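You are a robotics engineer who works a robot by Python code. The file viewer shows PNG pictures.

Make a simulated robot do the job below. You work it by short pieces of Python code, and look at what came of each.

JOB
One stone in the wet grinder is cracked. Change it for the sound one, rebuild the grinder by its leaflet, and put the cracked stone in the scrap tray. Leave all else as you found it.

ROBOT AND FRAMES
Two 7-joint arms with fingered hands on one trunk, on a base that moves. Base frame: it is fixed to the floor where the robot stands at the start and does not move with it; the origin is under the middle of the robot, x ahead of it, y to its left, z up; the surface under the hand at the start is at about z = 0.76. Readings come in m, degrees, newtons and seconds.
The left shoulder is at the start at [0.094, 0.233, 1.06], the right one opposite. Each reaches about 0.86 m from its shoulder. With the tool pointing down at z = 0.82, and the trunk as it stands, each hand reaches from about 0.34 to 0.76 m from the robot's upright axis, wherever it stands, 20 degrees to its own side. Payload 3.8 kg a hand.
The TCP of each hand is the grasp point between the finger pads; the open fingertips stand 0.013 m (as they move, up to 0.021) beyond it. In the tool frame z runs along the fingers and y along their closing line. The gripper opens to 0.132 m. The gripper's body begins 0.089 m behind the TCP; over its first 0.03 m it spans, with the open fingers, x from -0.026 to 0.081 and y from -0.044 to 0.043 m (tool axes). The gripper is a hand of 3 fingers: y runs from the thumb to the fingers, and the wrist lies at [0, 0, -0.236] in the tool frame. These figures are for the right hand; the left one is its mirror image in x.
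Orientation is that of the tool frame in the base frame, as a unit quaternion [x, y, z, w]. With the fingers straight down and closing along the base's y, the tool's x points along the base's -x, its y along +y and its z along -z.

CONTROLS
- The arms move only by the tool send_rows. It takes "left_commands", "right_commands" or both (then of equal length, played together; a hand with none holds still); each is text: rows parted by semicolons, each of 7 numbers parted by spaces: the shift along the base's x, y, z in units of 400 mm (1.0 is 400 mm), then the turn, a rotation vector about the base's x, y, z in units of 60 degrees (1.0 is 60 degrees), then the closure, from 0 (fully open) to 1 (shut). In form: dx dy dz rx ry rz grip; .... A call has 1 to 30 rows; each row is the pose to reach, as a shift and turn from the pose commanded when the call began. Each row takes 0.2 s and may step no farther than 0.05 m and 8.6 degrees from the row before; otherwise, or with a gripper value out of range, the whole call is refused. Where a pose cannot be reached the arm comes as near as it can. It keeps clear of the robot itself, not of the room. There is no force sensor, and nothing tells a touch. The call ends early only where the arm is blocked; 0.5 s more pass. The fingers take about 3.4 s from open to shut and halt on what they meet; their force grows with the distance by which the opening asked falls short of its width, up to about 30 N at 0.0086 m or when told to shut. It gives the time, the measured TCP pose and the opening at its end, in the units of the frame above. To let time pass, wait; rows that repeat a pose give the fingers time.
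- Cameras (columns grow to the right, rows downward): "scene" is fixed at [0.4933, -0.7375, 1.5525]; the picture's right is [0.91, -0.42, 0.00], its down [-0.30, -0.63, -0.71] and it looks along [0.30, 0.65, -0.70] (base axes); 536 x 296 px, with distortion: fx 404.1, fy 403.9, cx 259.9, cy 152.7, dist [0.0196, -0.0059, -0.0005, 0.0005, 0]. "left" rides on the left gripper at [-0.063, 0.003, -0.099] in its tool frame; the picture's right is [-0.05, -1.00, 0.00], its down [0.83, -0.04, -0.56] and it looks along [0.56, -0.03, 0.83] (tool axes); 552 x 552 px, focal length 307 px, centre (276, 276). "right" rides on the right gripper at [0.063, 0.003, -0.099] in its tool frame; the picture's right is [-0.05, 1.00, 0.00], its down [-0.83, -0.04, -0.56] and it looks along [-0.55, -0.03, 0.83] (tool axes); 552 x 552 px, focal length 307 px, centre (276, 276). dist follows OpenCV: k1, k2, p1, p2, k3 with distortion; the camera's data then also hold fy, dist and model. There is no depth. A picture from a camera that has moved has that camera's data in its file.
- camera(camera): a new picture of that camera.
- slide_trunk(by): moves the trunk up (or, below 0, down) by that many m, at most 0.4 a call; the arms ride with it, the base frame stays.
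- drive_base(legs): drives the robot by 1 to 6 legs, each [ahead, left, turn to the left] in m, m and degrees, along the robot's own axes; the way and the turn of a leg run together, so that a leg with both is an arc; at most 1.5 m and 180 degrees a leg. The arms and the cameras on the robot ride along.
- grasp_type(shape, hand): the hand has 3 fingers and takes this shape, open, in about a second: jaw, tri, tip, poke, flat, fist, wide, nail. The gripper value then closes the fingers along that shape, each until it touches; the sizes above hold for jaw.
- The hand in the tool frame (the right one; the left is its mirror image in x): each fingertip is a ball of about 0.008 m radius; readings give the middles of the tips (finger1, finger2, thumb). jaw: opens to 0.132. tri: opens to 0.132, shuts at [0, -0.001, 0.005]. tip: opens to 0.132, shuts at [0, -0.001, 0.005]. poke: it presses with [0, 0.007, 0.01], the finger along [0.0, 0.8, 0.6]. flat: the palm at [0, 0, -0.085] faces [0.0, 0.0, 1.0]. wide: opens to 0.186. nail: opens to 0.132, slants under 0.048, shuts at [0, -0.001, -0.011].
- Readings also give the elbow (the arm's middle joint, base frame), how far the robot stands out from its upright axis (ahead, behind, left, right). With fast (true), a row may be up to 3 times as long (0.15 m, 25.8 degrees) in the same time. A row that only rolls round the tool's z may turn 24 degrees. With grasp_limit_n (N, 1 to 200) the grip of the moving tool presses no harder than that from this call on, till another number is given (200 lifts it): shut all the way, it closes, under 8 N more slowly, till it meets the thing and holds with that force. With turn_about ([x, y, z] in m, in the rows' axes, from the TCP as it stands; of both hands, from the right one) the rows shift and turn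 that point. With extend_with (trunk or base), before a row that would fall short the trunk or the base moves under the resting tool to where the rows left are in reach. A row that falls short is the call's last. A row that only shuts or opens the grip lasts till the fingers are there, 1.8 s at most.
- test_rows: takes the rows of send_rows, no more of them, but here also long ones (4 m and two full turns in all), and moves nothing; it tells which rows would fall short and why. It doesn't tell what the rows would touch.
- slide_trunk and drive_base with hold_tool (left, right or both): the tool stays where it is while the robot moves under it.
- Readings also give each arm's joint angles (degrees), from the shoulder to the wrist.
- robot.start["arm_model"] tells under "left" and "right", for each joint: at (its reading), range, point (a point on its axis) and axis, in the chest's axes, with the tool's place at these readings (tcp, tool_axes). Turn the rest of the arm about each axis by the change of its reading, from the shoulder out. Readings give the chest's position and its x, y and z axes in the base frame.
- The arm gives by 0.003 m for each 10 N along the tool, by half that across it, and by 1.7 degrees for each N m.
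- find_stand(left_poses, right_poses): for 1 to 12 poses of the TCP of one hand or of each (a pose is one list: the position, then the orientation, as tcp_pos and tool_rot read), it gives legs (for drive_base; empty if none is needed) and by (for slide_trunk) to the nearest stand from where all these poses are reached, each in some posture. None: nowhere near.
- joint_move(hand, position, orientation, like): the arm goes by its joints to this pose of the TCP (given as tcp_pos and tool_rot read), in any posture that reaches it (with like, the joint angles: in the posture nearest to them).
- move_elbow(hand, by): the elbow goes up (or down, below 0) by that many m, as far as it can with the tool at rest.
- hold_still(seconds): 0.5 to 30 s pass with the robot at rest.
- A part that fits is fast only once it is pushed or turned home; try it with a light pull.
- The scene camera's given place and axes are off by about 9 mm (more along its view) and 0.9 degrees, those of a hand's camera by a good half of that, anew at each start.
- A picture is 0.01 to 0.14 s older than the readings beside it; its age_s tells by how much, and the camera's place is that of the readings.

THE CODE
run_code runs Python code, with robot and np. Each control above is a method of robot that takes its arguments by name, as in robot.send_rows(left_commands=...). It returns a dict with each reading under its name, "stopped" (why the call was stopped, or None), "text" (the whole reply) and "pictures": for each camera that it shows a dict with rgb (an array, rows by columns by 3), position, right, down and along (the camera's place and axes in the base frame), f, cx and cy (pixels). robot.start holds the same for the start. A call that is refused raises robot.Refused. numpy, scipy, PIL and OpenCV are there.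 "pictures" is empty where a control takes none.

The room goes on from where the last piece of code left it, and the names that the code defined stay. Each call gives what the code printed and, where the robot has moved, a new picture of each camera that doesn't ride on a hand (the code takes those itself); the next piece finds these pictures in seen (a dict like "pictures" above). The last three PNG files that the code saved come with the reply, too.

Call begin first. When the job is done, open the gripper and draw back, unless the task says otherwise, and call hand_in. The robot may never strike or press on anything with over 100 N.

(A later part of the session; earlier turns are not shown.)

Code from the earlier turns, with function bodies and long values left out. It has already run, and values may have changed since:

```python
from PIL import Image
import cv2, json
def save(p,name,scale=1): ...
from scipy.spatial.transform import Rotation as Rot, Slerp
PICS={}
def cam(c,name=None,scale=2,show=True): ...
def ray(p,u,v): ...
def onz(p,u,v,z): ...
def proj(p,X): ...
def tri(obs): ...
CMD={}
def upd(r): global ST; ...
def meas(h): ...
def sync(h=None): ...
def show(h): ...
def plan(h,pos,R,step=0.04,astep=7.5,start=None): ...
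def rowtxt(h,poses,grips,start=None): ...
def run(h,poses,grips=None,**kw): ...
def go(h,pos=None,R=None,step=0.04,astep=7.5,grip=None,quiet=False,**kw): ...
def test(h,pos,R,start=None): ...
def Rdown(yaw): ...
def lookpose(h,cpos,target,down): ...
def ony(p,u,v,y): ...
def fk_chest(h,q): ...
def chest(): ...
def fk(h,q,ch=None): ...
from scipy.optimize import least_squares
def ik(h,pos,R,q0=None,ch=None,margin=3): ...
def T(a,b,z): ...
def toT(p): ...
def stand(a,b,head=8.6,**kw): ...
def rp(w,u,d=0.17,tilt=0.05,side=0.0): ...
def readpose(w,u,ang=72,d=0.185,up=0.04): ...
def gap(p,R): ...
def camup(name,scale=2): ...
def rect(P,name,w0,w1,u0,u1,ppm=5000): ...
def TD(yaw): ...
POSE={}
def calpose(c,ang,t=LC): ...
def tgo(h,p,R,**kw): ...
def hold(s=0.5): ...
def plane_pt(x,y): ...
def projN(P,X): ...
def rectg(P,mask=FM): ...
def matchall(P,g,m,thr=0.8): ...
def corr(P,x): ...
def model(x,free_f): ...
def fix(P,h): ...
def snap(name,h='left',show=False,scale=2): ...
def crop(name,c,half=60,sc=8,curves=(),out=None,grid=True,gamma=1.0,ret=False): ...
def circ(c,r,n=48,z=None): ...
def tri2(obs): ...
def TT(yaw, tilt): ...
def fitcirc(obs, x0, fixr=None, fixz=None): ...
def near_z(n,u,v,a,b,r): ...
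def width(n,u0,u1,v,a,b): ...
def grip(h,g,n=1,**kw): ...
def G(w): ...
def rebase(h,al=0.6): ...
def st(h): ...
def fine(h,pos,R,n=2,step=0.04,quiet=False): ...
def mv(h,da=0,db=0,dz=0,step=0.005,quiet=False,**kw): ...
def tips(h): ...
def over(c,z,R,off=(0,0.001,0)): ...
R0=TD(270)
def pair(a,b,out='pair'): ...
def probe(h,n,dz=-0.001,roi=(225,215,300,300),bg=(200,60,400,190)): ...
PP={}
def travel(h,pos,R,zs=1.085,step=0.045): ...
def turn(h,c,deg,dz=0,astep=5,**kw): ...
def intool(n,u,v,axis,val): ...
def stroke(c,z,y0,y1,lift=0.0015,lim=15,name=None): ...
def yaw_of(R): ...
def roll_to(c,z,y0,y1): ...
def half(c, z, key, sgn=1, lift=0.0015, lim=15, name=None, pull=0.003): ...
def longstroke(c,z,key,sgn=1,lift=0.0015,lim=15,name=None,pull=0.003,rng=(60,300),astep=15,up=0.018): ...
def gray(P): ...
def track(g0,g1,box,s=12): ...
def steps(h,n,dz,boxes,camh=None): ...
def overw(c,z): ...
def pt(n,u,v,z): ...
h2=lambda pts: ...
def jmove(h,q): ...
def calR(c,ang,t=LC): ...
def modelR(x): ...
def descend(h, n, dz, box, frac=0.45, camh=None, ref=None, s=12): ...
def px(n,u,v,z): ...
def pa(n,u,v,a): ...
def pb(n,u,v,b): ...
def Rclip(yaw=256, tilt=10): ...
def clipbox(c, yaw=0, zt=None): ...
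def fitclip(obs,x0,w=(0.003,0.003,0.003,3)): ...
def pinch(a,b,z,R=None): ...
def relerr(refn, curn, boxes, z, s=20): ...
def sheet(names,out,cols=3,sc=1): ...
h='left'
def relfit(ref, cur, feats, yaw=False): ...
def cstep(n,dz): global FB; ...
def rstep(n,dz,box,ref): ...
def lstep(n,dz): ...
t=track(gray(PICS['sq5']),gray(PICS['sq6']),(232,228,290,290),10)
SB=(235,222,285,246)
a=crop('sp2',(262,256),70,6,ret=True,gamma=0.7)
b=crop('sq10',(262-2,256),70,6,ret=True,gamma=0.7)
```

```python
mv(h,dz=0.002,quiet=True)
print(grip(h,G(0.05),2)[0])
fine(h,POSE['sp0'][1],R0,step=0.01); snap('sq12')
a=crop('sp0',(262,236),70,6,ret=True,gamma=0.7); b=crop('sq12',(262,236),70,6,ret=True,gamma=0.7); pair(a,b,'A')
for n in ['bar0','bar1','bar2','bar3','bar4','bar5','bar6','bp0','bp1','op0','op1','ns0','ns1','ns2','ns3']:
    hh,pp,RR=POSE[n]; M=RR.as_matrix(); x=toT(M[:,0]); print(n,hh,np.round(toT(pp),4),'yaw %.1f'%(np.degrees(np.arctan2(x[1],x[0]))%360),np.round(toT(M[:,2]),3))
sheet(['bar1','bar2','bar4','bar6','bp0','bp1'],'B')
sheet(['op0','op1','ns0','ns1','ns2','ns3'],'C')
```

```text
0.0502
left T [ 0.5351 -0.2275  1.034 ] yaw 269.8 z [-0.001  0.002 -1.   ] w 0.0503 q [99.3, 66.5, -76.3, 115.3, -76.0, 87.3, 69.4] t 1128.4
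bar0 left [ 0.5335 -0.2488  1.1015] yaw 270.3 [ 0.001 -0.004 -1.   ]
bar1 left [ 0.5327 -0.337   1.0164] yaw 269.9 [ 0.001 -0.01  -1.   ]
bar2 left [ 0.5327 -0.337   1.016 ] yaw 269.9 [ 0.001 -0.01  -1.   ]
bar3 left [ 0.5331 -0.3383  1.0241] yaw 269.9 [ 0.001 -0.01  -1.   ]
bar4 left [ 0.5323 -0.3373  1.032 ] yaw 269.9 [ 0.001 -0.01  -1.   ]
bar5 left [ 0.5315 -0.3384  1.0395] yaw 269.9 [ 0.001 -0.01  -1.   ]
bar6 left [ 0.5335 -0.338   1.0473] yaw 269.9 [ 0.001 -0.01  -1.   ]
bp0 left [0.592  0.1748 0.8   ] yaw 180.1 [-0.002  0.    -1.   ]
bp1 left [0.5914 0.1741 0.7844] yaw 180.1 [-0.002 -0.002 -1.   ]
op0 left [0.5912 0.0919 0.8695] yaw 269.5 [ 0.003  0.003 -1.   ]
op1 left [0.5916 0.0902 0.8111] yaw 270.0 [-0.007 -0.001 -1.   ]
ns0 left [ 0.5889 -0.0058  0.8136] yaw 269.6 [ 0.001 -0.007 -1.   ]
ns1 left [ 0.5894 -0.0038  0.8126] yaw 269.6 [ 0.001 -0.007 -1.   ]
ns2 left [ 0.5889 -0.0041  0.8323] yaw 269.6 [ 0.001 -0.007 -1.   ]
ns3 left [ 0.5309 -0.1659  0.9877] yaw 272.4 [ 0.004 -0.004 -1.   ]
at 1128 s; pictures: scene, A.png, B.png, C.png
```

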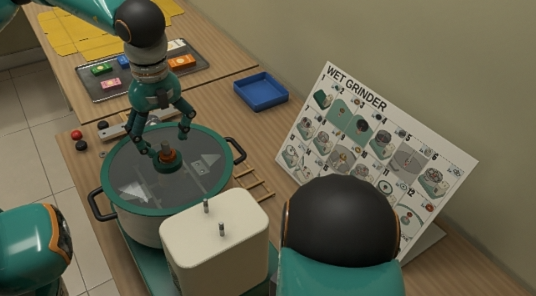

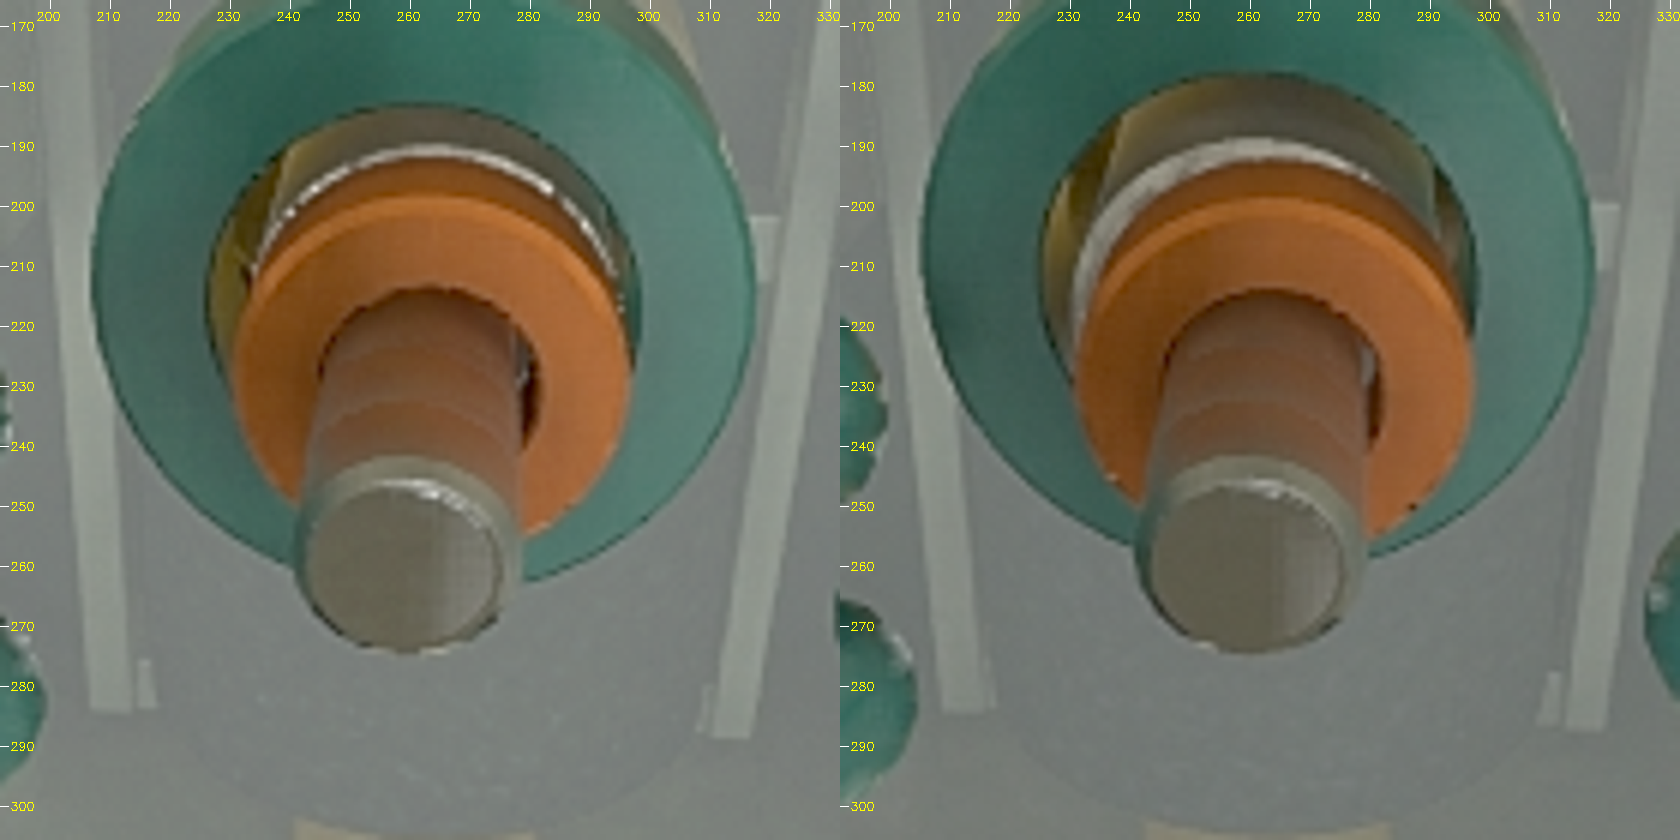

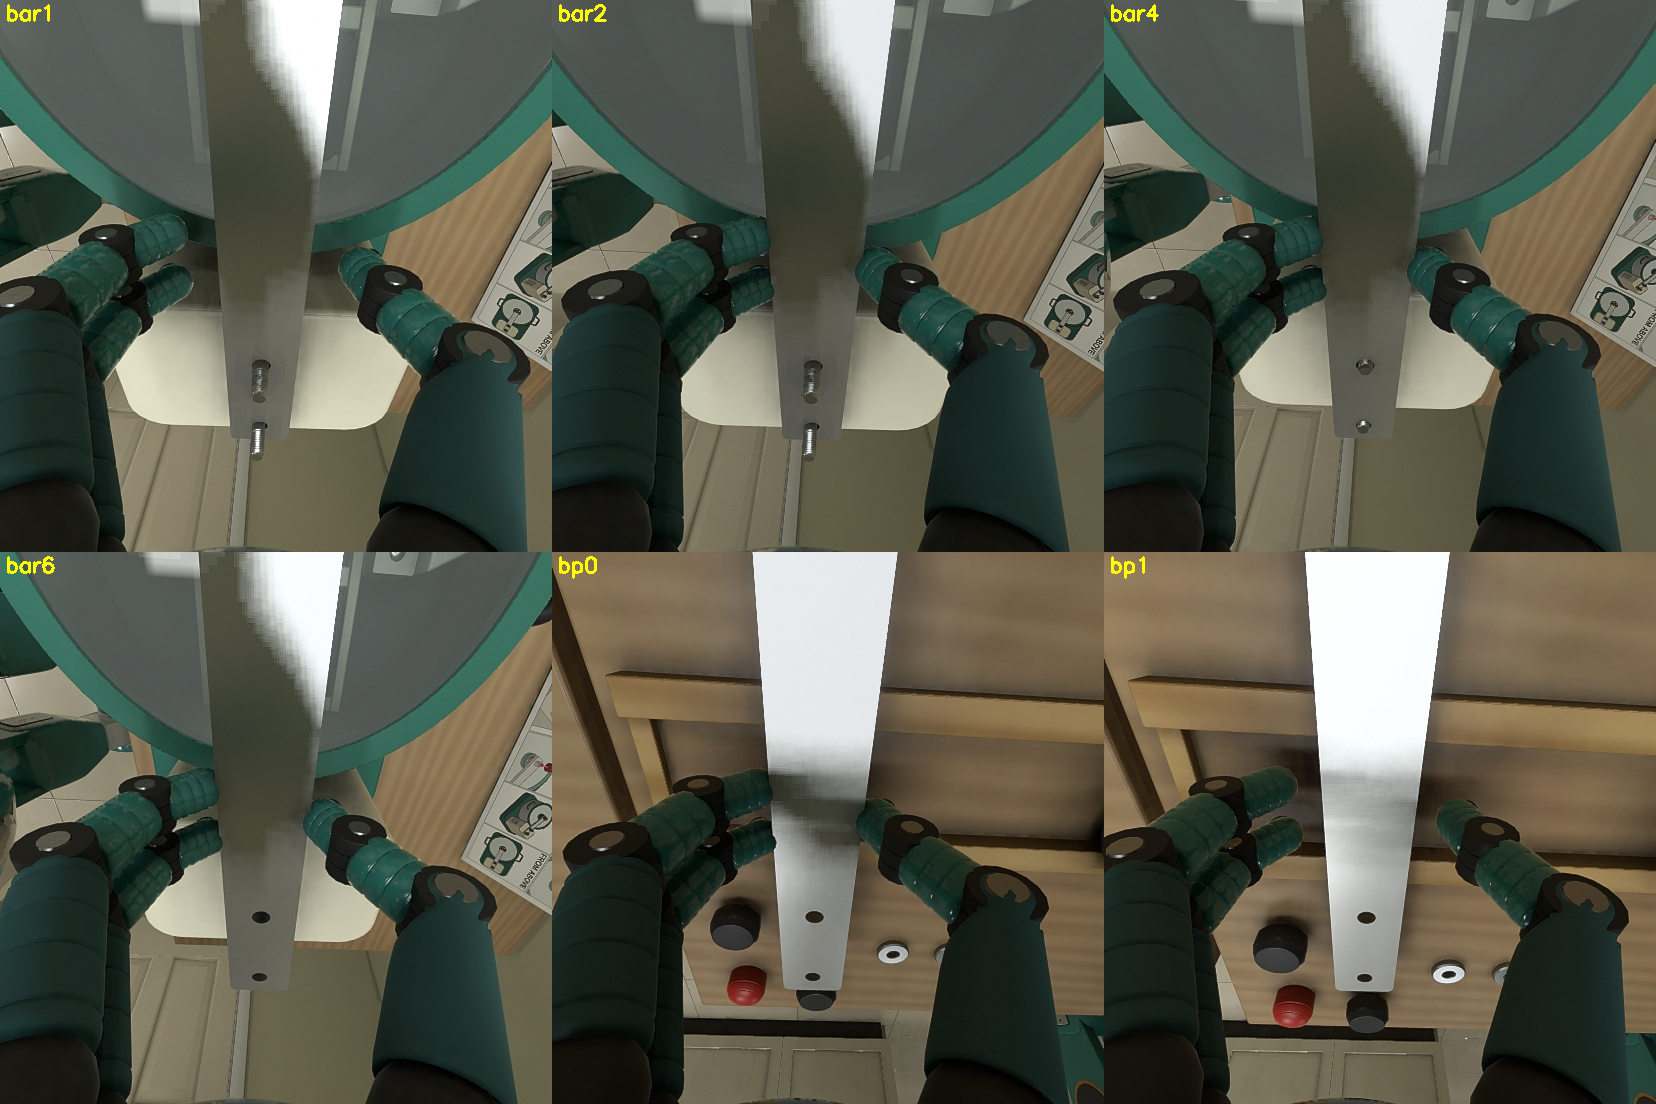

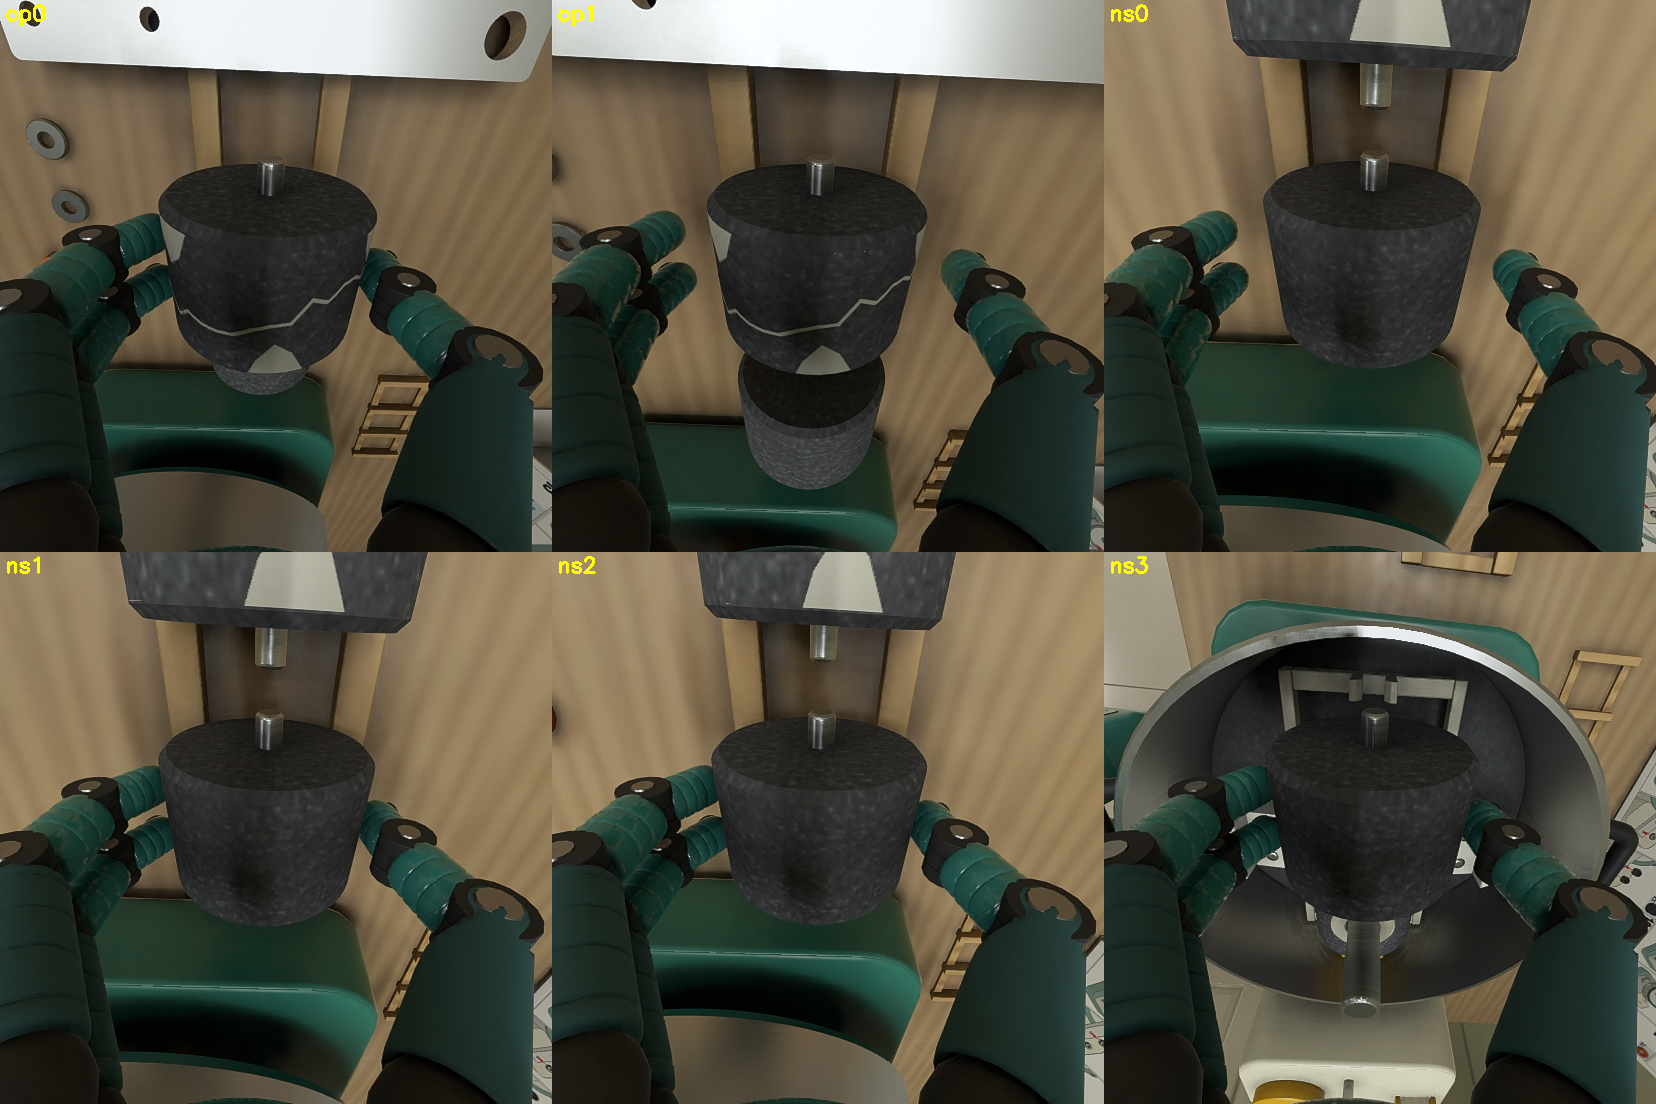

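```python
mv(h,dz=0.04,step=0.02,quiet=True)
grip(h,G(0.10),1)
p=T(0.5912,0.0912,0.812)
travel(h,p+[0,0,0.08],R0,zs=1.075)
fine(h,p+[0,0,0.06],R0)
snap('oq0')
fine(h,p,R0,step=0.015)
snap('oq1')
d,_=relerr('op1','oq1',[(235,150,300,205)],0.812)
sheet(['op1','oq1'],'A',cols=2,sc=1.3)
```

```text
left T [0.5904 0.0919 0.873 ] yaw 270.5 z [-0.002 -0.001 -1.   ] w 0.101 q [72.7, 84.3, -83.5, 83.6, -80.5, 68.3, 13.6] t 1136.0
left T [0.5919 0.091  0.8108] yaw 269.8 z [-0.001  0.002 -1.   ] w 0.101 q [67.3, 79.1, -84.5, 79.2, -82.2, 62.0, 12.6] t 1138.0
  box [-2.18 -0.42  0.95] [-0.7078  0.1866]
shift mm [-0.7078  0.1866] yaw 0 dz -0.3
at 1138 s; pictures: scene, A.png
```

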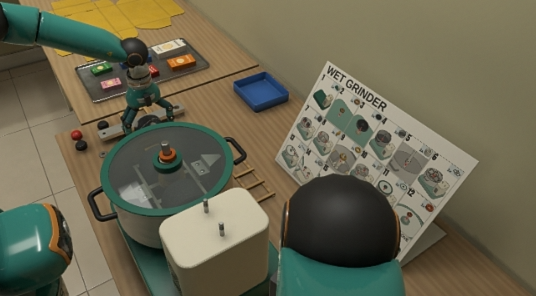

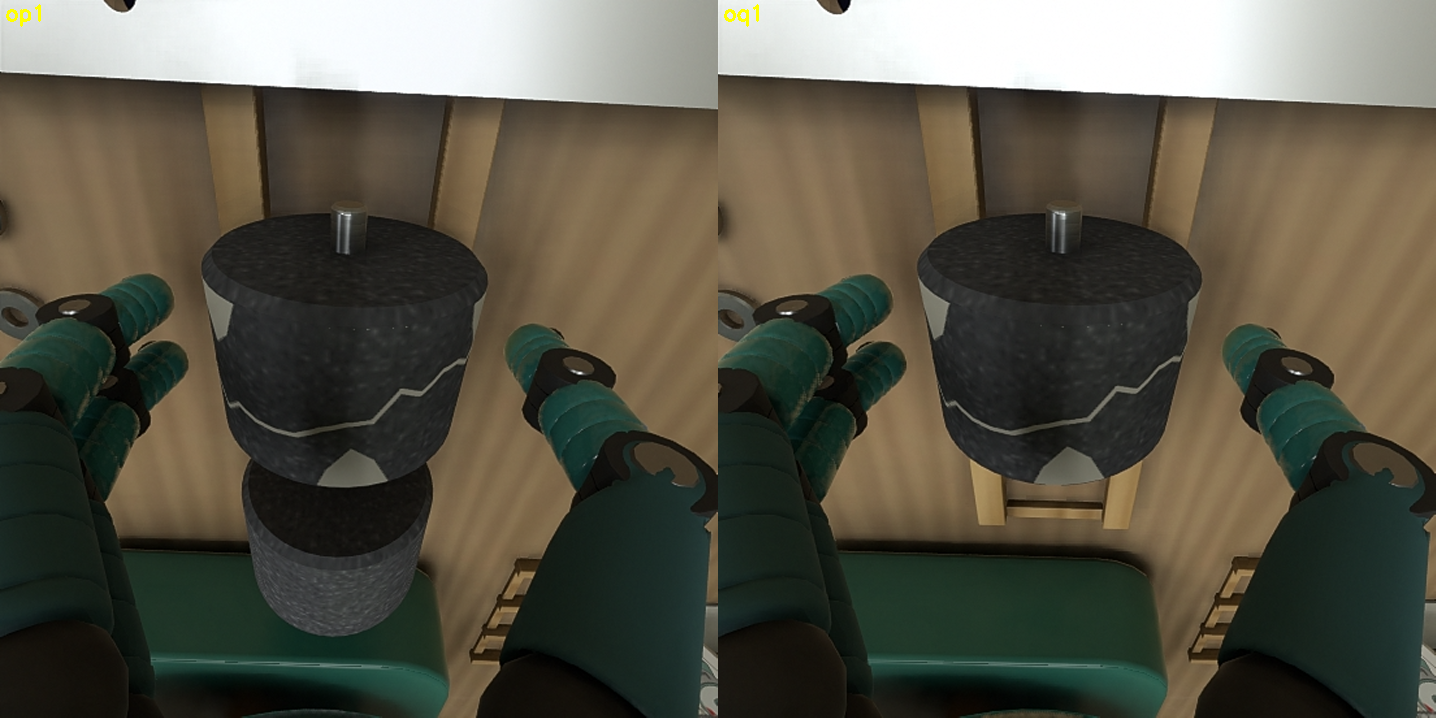

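```python
def shut(h,lim,g=1.0):
    w=grip(h,g,2,grasp_limit_n=lim)[0]
    for i in range(4):
        w1=grip(h,g,1,grasp_limit_n=lim)[0]
        if abs(w1-w)<0.0006: break
        w=w1
    print('shut w',w1); return w1
mv(h,da=-0.0008,quiet=True)
shut(h,28)
mv(h,dz=0.018,step=0.004); snap('oq2')
t=track(gray(PICS['oq1']),gray(PICS['oq2']),(235,150,300,205),10); print(t)
if np.hypot(t[0],t[1])<6:
    mv(h,db=-0.092,da=-0.001,step=0.015)
    mv(h,dz=-0.011,step=0.004); snap('oq3')
    descend(h,7,-0.002,(140,60,230,150),frac=0.4,s=10)
    snap('oq4')
    sheet(['oq2','oq3','oq4'],'A')
```

```text
shut w 0.0716
left T [0.5911 0.092  0.8309] yaw 269.8 z [-0.001  0.002 -1.   ] w 0.0716 q [70.1, 81.2, -85.8, 81.1, -81.2, 63.3, 12.8] t 1142.3
[4.03 1.52 0.96]
left T [ 0.59   -0.0014  0.8288] yaw 270.0 z [ 0.005 -0.003 -1.   ] w 0.0716 q [72.7, 77.6, -85.6, 93.2, -88.3, 63.9, 30.6] t 1144.0
left T [ 0.5901 -0.0015  0.8183] yaw 270.0 z [ 0.005 -0.006 -1.   ] w 0.0716 q [71.8, 76.7, -85.8, 92.4, -88.8, 62.8, 30.6] t 1145.1
cmd 0.8170 meas 0.8160 w 0.0716 [-1.03  7.69  1.  ]
cmd 0.8150 meas 0.8147 w 0.0716 [-0.07  8.45  1.  ]
cmd 0.8130 meas 0.8129 w 0.0716 [-0.96 -1.91  1.  ]
cmd 0.8110 meas 0.8127 w 0.0716 [0.01 0.81 1.  ]
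at 1147 s; pictures: scene, A.png
```

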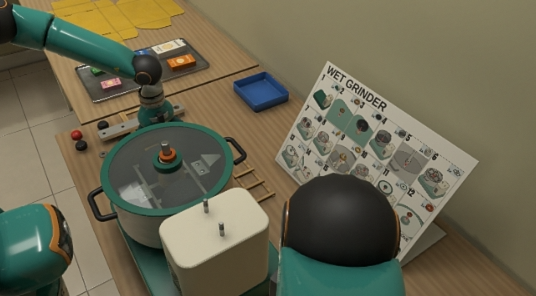

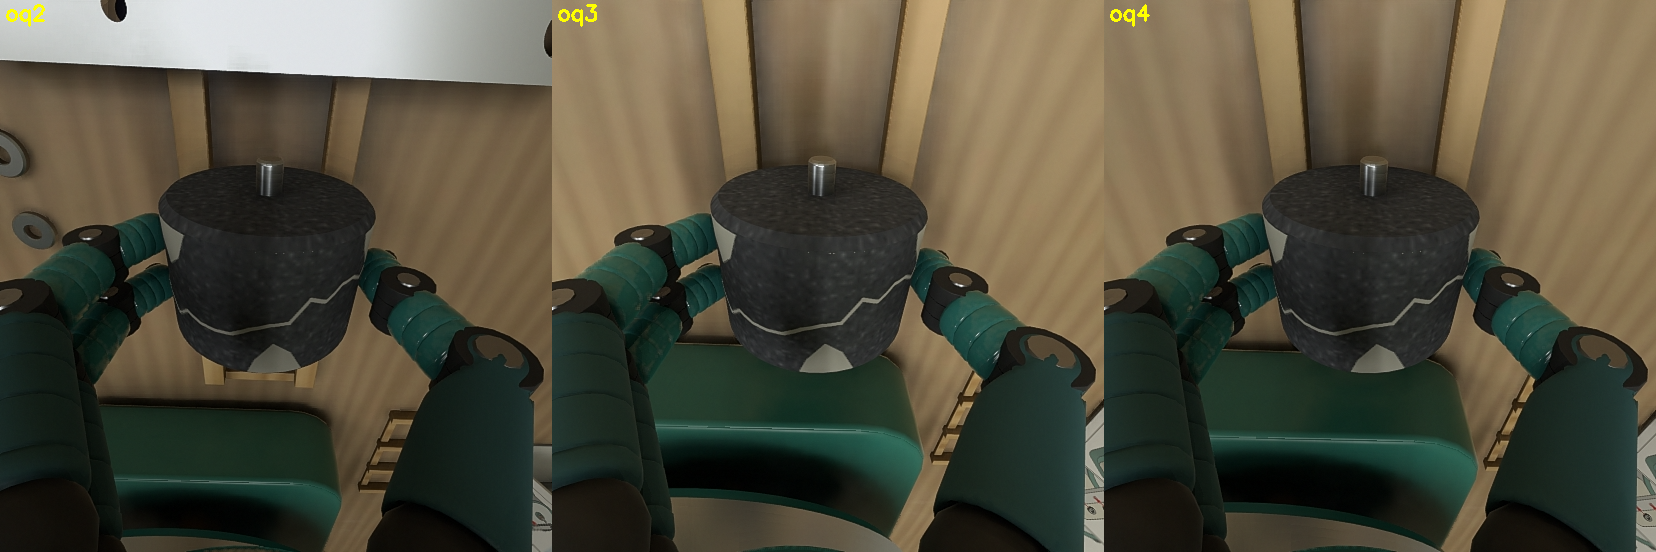

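```python
steps(h,2,-0.0015,[(320,400,385,470),(235,150,300,205)])
mv(h,dz=0.002,quiet=True)
PP['old']=(CMD[h],meas(h))
print(grip(h,G(0.10),2)[0]); snap('oq5'); st(h)
print(track(gray(PICS['oq4']),gray(PICS['oq5']),(235,150,300,205),10))
mv(h,dz=0.08,step=0.02,quiet=True)
grip(h,G(0.055),1)
Rp=TD(180)
go(h,T(0.5917,0.1745,0.89),Rp,quiet=True)
fine(h,T(0.5917,0.1745,0.81),Rp,step=0.02)
snap('bq0',show=True)
```

```text
cmd 0.8095 meas 0.8124 w 0.0715 [0.16 0.23 0.99] [-0.1   0.06  0.99]
cmd 0.8080 meas 0.8116 w 0.0715 [0.15 0.65 0.99] [-0.22  0.11  0.99]
0.1009
left T [ 0.5901 -0.0005  0.8101] yaw 269.9 z [ 0.005 -0.003 -1.   ] w 0.1009 q [70.9, 76.1, -85.9, 91.6, -89.2, 62.0, 30.4] t 1150.0
[-0.27  1.25  0.96]
left T [0.5934 0.1743 0.8113] yaw 180.0 z [-0.002  0.004 -1.   ] w 0.0561 q [63.4, 78.5, -80.7, 63.0, -76.4, 64.3, -94.8] t 1157.9
at 1158 s; pictures: scene, bq0.png
```

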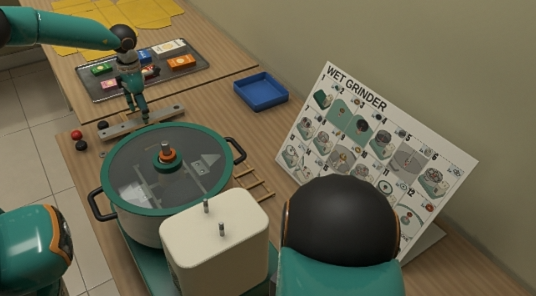

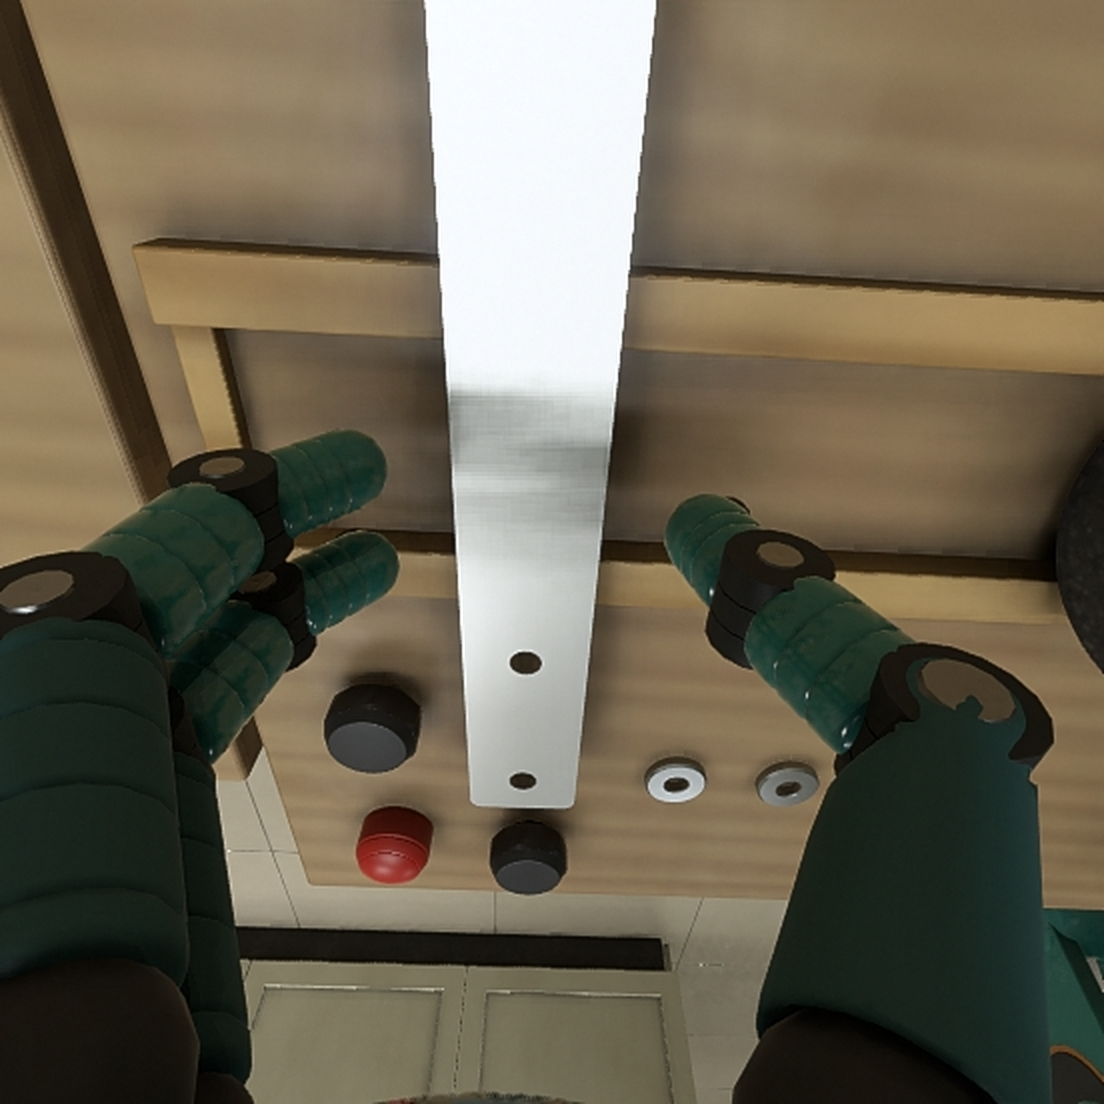

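```python
fine(h,T(0.5917,0.1745,0.7842),Rp,step=0.008)
snap('bq1')
def holes(n,cs=((261,365),(259.5,425)),rad=14):
    g=gray(PICS[n]); out=[]
    for u,v in cs:
        u,v=int(u),int(v); s=g[v-10:v+11,u-rad:u+rad+1]; thr=(np.percentile(s,80)+s.min())/2
        m=(s<thr).astype(np.uint8); nn,lab,stt,cen=cv2.connectedComponentsWithStats(m); i=1+np.argmax(stt[1:,4])
        out.append([cen[i][0]+u-rad,cen[i][1]+v-10,stt[i,4]])
    return np.round(out,1)
for n in ['bar6','bp0','bp1','bq1']: print(n,holes(n).tolist())
a=crop('bp0',(262,390),70,6,ret=True); b=crop('bq1',(262,390),70,6,ret=True); pair(a,b,'A')
```

```text
left T [0.5921 0.1752 0.784 ] yaw 180.0 z [-0.004 -0.002 -1.   ] w 0.0561 q [61.0, 75.7, -80.5, 59.5, -75.8, 62.3, -96.5] t 1160.3
bar6 [[260.7, 364.9, 164.0], [259.1, 424.7, 95.0]]
bp0 [[262.0, 364.6, 171.0], [260.3, 424.5, 97.0]]
bp1 [[262.1, 365.3, 171.0], [260.2, 425.6, 95.0]]
bq1 [[261.7, 367.0, 164.0], [260.1, 426.7, 94.0]]
at 1160 s; pictures: scene, A.png
```

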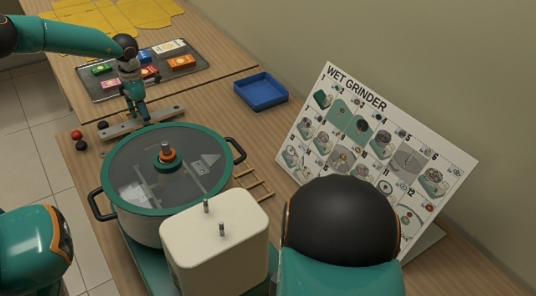

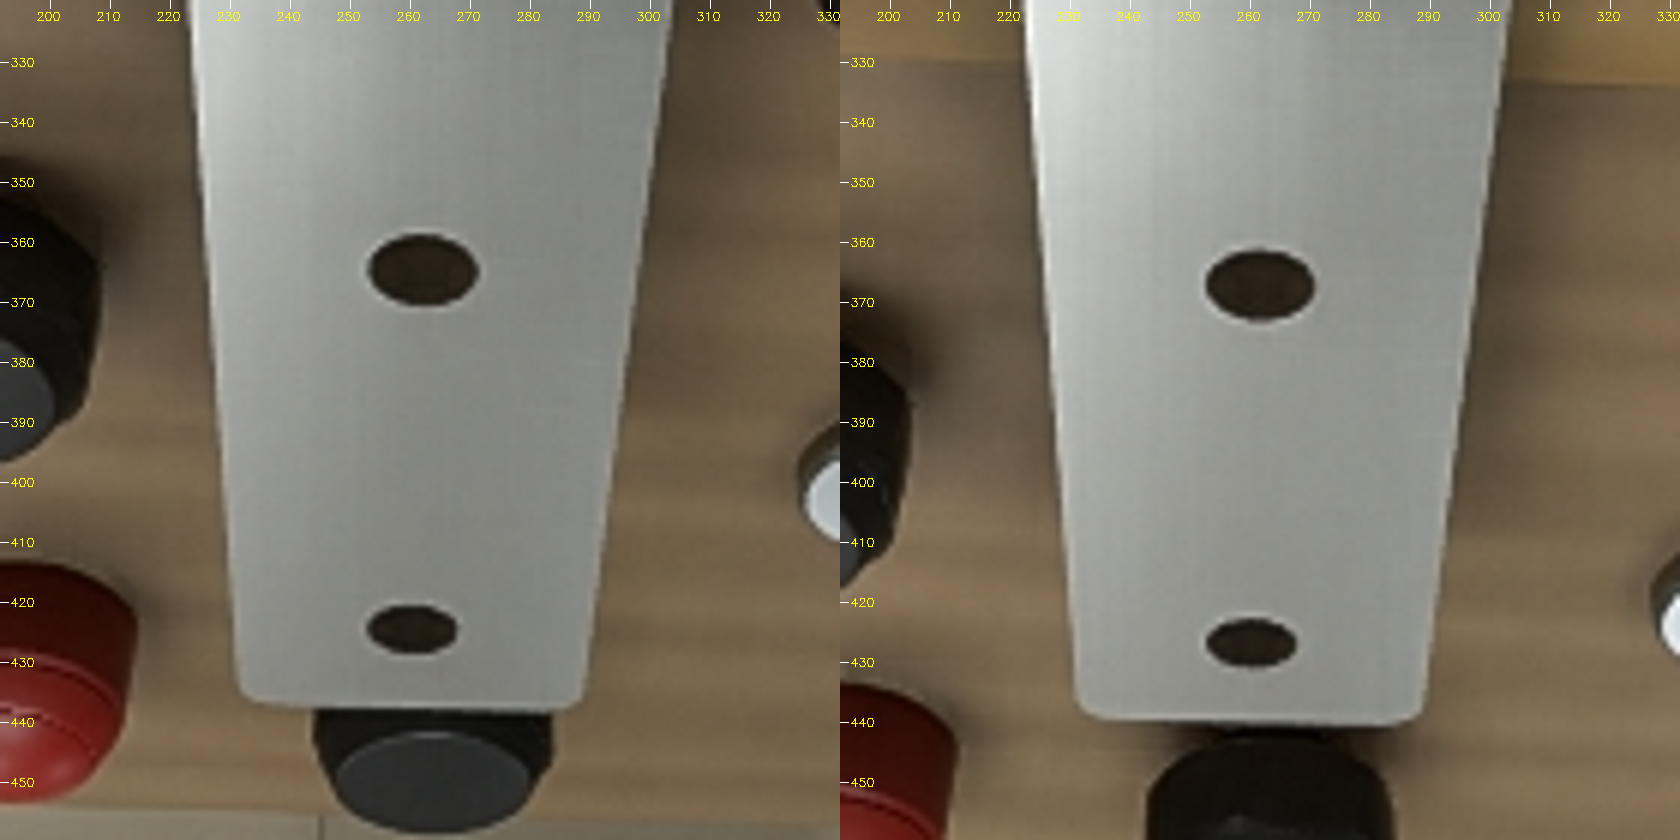

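```python
mv(h,da=-0.001,quiet=True)
shut(h,20); snap('bq2')
mv(h,dz=0.016,step=0.004); snap('bq3')
for n in ['bar6','bp0','bq2','bq3']: print(n,holes(n).tolist())
sheet(['bp0','bq3'],'A',cols=2,sc=1.3)
```

```text
shut w 0.0328
left T [0.5898 0.1747 0.8011] yaw 180.0 z [-0.002 -0.002 -1.   ] w 0.0327 q [62.1, 77.7, -80.1, 61.9, -76.1, 63.6, -95.5] t 1164.2
bar6 [[260.7, 364.9, 164.0], [259.1, 424.7, 95.0]]
bp0 [[262.0, 364.6, 171.0], [260.3, 424.5, 97.0]]
bq2 [[259.6, 366.4, 169.0], [258.6, 426.6, 97.0]]
bq3 [[259.4, 365.7, 168.0], [258.2, 425.6, 96.0]]
at 1164 s; pictures: scene, A.png
```

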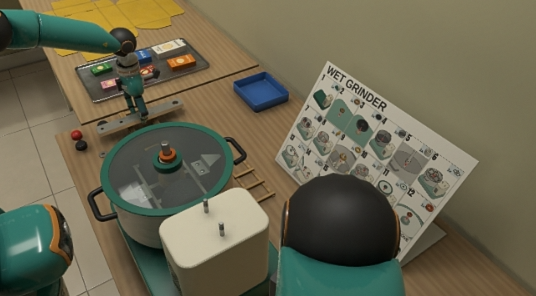

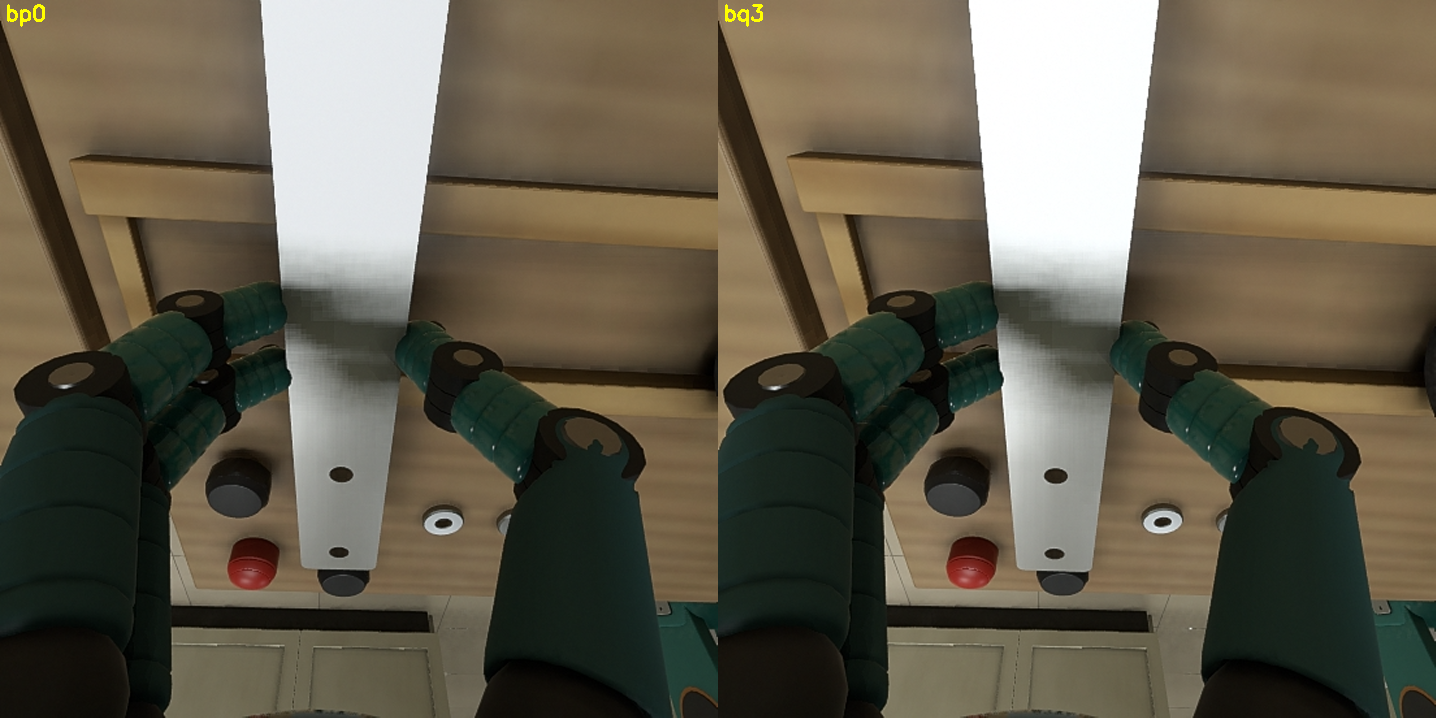

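```python
Rb=TD(269.8)
mv(h,dz=1.09-CMD[h][0][2],step=0.025,quiet=True)
snap('bq4'); print(holes('bq4').tolist())
go(h,T(0.55,-0.05,1.09),Rb,step=0.03,astep=6,quiet=True)
go(h,T(0.5333,-0.3375,1.09),Rb,step=0.03,quiet=True)
fine(h,T(0.5333,-0.3375,1.056),Rb,step=0.008)
snap('bq5'); print(holes('bq5').tolist())
sheet(['bar6','bq5'],'A',cols=2,sc=1.5)
```

```text
[[259.4, 365.6, 170.0], [258.3, 425.5, 97.0]]
left T [ 0.5327 -0.3384  1.0564] yaw 269.8 z [-0.    -0.003 -1.   ] w 0.0327 q [107.2, 49.1, -77.2, 107.1, -73.3, 87.5, 79.9] t 1175.2
[[260.4, 365.0, 164.0], [259.1, 424.5, 94.0]]
at 1175 s; pictures: scene, A.png
```

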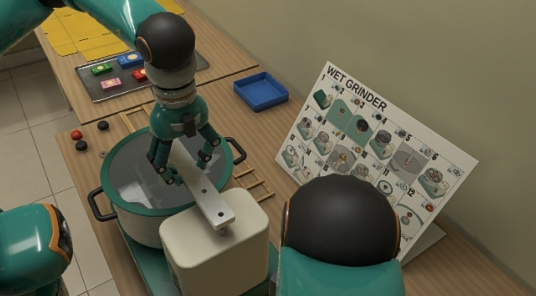

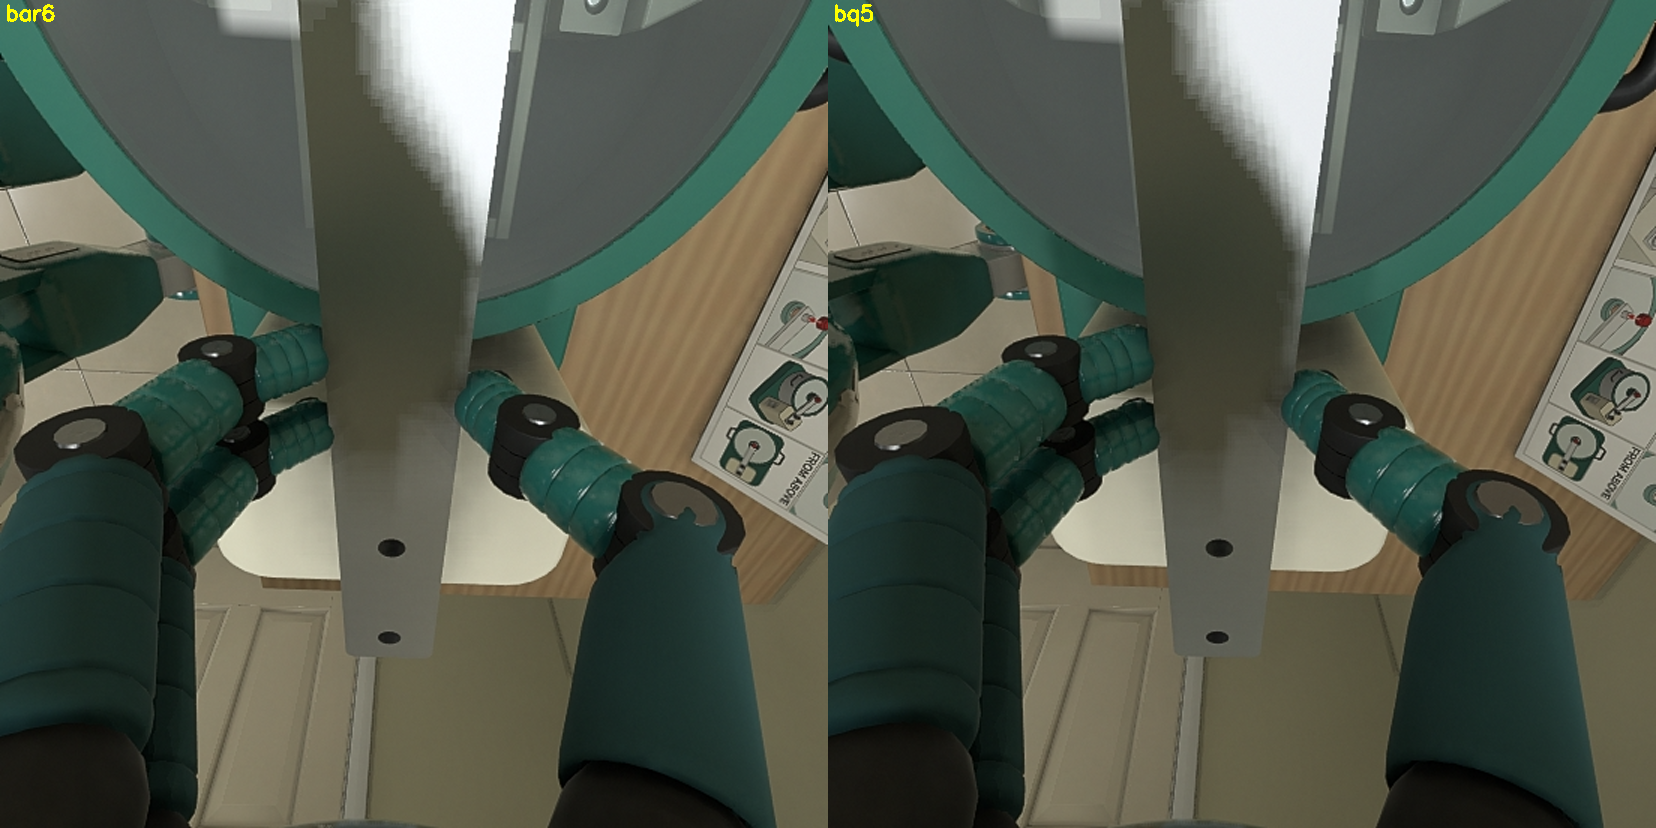

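```python
def campose(ref,cur,feats,hs=14,s=10,verbose=True,wrot=0.3):
    # refines cur's camera pose against ref (taken as true); feats: (u,v,z) or (u,v,None,dist)
    Pr=PICS[ref]; Pc=dict(PICS[cur]); g0=gray(Pr); g1=gray(Pc); X=[];U=[]
    for ft in feats:
        u,v=ft[:2]
        def w3(uu,vv):
            if ft[2] is None:
                o,d=ray(Pr,uu,vv); return o+d/(d@Pr['along'])*ft[3]
            return onz(Pr,uu,vv,ft[2])
        src=np.float32([[u-hs,v-hs],[u+hs,v-hs],[u+hs,v+hs],[u-hs,v+hs]]); dst=np.float32([proj(Pc,w3(*q)) for q in src])
        H=cv2.getPerspectiveTransform(src,dst); W=cv2.warpPerspective(g1,H,(552,552),flags=cv2.INTER_CUBIC|cv2.WARP_INVERSE_MAP,borderMode=cv2.BORDER_REPLICATE)
        pad=lambda g: cv2.copyMakeBorder(g,40,40,40,40,cv2.BORDER_REPLICATE)
        t=track(pad(g0),pad(W),(u-hs+40,v-hs+40,u+hs+41,v+hs+41),s)
        if verbose: print('  ',ft,t)
        if not np.isfinite(t[0]) or t[2]<0.8: continue
        q=cv2.perspectiveTransform(np.float32([[[u+t[0],v+t[1]]]]),H)[0,0]; X.append(w3(u,v)); U.append(q)
    def mk(x):
        Q=Rot.from_rotvec(np.radians(x[3:])); P=dict(Pc); P['position']=np.array(Pc['position'])+T(*(x[:3]/1000))
        for k in ('right','down','along'): P[k]=Q.apply(Pc[k])
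        return P
    f=lambda x: np.r_[np.concatenate([proj(mk(x),a)-b for a,b in zip(X,U)])/0.3,x[:3]/3,x[3:]/wrot/2]
    so=least_squares(f,np.zeros(6),loss='soft_l1')
    if verbose: print(cur,'cam shift mm',np.round(so.x[:3],2),'rot',np.round(so.x[3:],2),'res',np.round(so.fun[:-6]*0.3,1))
    return mk(so.x)
def edge(g,v,u0,u1):
    row=g[v-2:v+3,u0:u1].mean(0); d=np.abs(np.diff(row)); i=np.argmax(d); lo,hi=max(0,i-1),min(len(d),i+2)
    return u0+0.5+(np.arange(lo,hi)*d[lo:hi]).sum()/d[lo:hi].sum()
def barline(n,P):
    g=gray(PICS[n]); z=POSE[n][1][2]+0.0005+(P['position'][2]-PICS[n]['position'][2]); hs_=holes(n) if n not in('bar2','bar3','bar4','bar5') else None
    out=[]
    for v,ul,ur in ((10,199,342),(40,201,339),(190,213,320),(360,226,298),(430,231,290)):
        l=edge(g,v,ul-6,ul+6); r_=edge(g,v,ur-6,ur+6); A=toT(onz(P,l,v,z)); B=toT(onz(P,r_,v,z)); out.append((A+B)/2)
        print('   v',v,round(l,1),round(r_,1),'w',round((B-A)[0]*1000,1),np.round((A+B)/2,4))
    out=np.array(out); k=np.polyfit(out[:,1],out[:,0],1); print(n,'a at shaft %.4f K1 %.4f K2 %.4f'%tuple(np.polyval(k,[-0.2255,-0.3958,-0.4505])))
    if hs_ is not None: print('   holes',[np.round(toT(onz(P,u,v,z)),4) for u,v,_ in hs_])
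FE=[(152,362,1.004),(366,372,1.004),(470,308,0.765),(505,290,0.775),(520,225,0.775),(372,225,0.80),(160,200,0.80),(50,245,0.0),(185,440,None,2.6),(150,412,None,2.6),(510,395,0.76)]
barline('bar6',PICS['bar6'])
P=campose('bar6','bq5',FE); barline('bq5',P)
P=campose('bar6','bar5',FE); barline('bar5',P)
P=campose('bar6','bar4',FE); barline('bar4',P)
```

```text
v 10 198.5 341.9 w 36.2 [ 0.5335 -0.2586  1.0478]
   v 40 200.7 338.2 w 36.3 [ 0.5336 -0.2646  1.0478]
   v 190 211.8 318.5 w 36.1 [ 0.5336 -0.3051  1.0478]
   v 360 224.5 297.3 w 36.4 [ 0.5341 -0.3918  1.0478]
   v 430 229.5 288.4 w 36.5 [ 0.5343 -0.4573  1.0478]
bar6 a at shaft 0.5334 K1 0.5341 K2 0.5343
   holes [array([ 0.5341, -0.3956,  1.0478]), array([ 0.5343, -0.4512,  1.0478])]
   (152, 362, 1.004) [2.13 0.39 0.98]
   (366, 372, 1.004) [-1.74  0.42  0.93]
   (470, 308, 0.765) [-0.88  0.04  0.93]
   (505, 290, 0.775) [-0.74 -0.41  0.9 ]
   (520, 225, 0.775) [-0.81  0.02  0.92]
   (372, 225, 0.8) [-0.38 -0.39  0.94]
   (160, 200, 0.8) [-0.35 -6.83  0.97]
   (50, 245, 0.0) [-0.09 -1.24  0.97]
   (185, 440, None, 2.6) [ 1.2  -4.76  0.8 ]
   (150, 412, None, 2.6) [ 0.13 -1.32  0.81]
   (510, 395, 0.76) [-0.21 -1.17  0.93]
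bq5 cam shift mm [ 0.43  2.26 -0.16] rot [-0.32 -0.04  0.01] res [-2.  -0.   0.5 -0.1  0.1 -0.6 -0.1 -0.   0.1 -0.1 -0.1  0.3  0.2  6.7  0.2 -0.1 -0.9  2.7  0.2 -0.6 -0.8  0. ]
   v 10 195.5 340.2 w 36.2 [ 0.5338 -0.2581  1.0567]
   v 40 197.8 336.5 w 36.2 [ 0.5338 -0.2641  1.0567]
   v 190 210.5 317.6 w 35.9 [ 0.534  -0.3041  1.0567]
   v 360 224.3 296.7 w 35.7 [ 0.5346 -0.3897  1.0567]
   v 430 229.6 288.4 w 36.0 [ 0.535  -0.4542  1.0567]
bq5 a at shaft 0.5335 K1 0.5346 K2 0.5349
   holes [array([ 0.5346, -0.3935,  1.0567]), array([ 0.5349, -0.448 ,  1.0567])]
   (152, 362, 1.004) [-4.66 -3.83  0.98]
   (366, 372, 1.004) [-3.14 -1.14  0.99]
   (470, 308, 0.765) [-0.78 -0.69  0.91]
   (505, 290, 0.775) [-0.68 -0.17  0.94]
   (520, 225, 0.775) [-1.   -0.22  0.91]
   (372, 225, 0.8) [-1.08 -0.39  0.98]
   (160, 200, 0.8) [-1.23  2.36  0.96]
   (50, 245, 0.0) [ 0.26 -0.95  0.99]
   (185, 440, None, 2.6) [ 1.07 -4.7   0.81]
   (150, 412, None, 2.6) [ 0.   -1.28  0.83]
   (510, 395, 0.76) [-1.28 -0.31  0.94]
bar5 cam shift mm [ 2.57 -0.02  0.43] rot [-0.16  0.15  0.06] res [ 1.9  2.  -0.2  0.  -0.2  0.3 -0.3 -0.1  0.1 -0.2 -0.2 -0.3 -0.  -3.6  0.2 -0.4 -1.   3.4  0.2 -0.   0.4  0.1]
   v 10 198.5 341.9 w 36.1 [ 0.5335 -0.2589  1.0404]
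   v 40 200.6 338.2 w 36.2 [ 0.5335 -0.265   1.0404]
   v 190 211.8 318.4 w 36.0 [ 0.5336 -0.3053  1.0404]
   v 360 224.4 297.2 w 36.2 [ 0.534  -0.3918  1.0404]
   v 430 229.6 288.5 w 36.4 [ 0.5343 -0.457   1.0404]
bar5 a at shaft 0.5333 K1 0.5340 K2 0.5342
   (152, 362, 1.004) [-3.39 -9.45  0.95]
   (366, 372, 1.004) [-1.78 -2.55  0.98]
   (470, 308, 0.765) [-0.96 -0.95  0.84]
   (505, 290, 0.775) [-0.79 -0.22  0.93]
   (520, 225, 0.775) [-1.75 -0.08  0.88]
   (372, 225, 0.8) [-0.75 -0.34  0.96]
   (160, 200, 0.8) [-8.9   1.78  0.82]
   (50, 245, 0.0) [1.01 0.24 0.96]
   (185, 440, None, 2.6) [-0.19 -0.37  0.81]
   (150, 412, None, 2.6) [-0.51  1.21  0.74]
   (510, 395, 0.76) [-1.16 -1.12  0.95]
bar4 cam shift mm [ 2.55 -1.05  1.72] rot [0.06 0.15 0.02] res [ 1.   6.5 -1.7  0.1 -0.2  0.5 -0.4 -0.2  0.3 -0.5 -0.9 -0.6  8.1 -3.1 -0.6 -0.6  0.1  0.4  0.5  1.1]
   v 10 198.5 341.8 w 35.3 [ 0.5342 -0.2601  1.0342]
   v 40 200.7 338.1 w 35.3 [ 0.5343 -0.2659  1.0342]
   v 190 211.8 314.8 w 33.9 [ 0.5338 -0.3054  1.0342]
   v 360 224.4 297.3 w 35.3 [ 0.5348 -0.3896  1.0342]
   v 430 229.6 288.4 w 35.4 [ 0.5351 -0.4529  1.0342]
bar4 a at shaft 0.5339 K1 0.5347 K2 0.5350
at 1175 s; pictures: none, as the robot has not moved
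```

```python
mv(h,dz=1.0485-CMD[h][0][2],da=-0.0003,step=0.003)
snap('bq6'); print(holes('bq6').tolist())
g0,g1=gray(PICS['bar6']),gray(PICS['bq6'])
for b in [(140,358,185,392),(335,360,385,395),(455,280,530,335),(355,200,395,250),(130,180,175,222),(20,230,80,270),(130,395,215,450)]:
    print(b,track(g0,g1,b,8))
a=crop('bar6',(260,370),130,3,ret=True); b=crop('bq6',(260,370),130,3,ret=True); pair(a,b,'A')
d=np.clip(128+2*(g1-g0),0,255).astype(np.uint8); Image.fromarray(cv2.resize(d,None,fx=2,fy=2)).save('B.png')
```

```text
left T [ 0.5332 -0.338   1.0485] yaw 269.8 z [-0.    -0.003 -1.   ] w 0.0327 q [106.5, 49.0, -77.6, 107.3, -74.1, 86.9, 80.1] t 1176.1
[[260.4, 365.1, 165.0], [259.1, 424.5, 94.0]]
(140, 358, 185, 392) [-1.16 -0.54  0.97]
(335, 360, 385, 395) [-1.26 -0.99  0.99]
(455, 280, 530, 335) [-1.26  0.12  0.97]
(355, 200, 395, 250) [-1.39  0.38  0.95]
(130, 180, 175, 222) [-0.78 -2.23  0.96]
(20, 230, 80, 270) [-0.29  0.97  0.97]
(130, 395, 215, 450) [-0.16  1.01  0.86]
at 1176 s; pictures: scene, A.png, B.png
```

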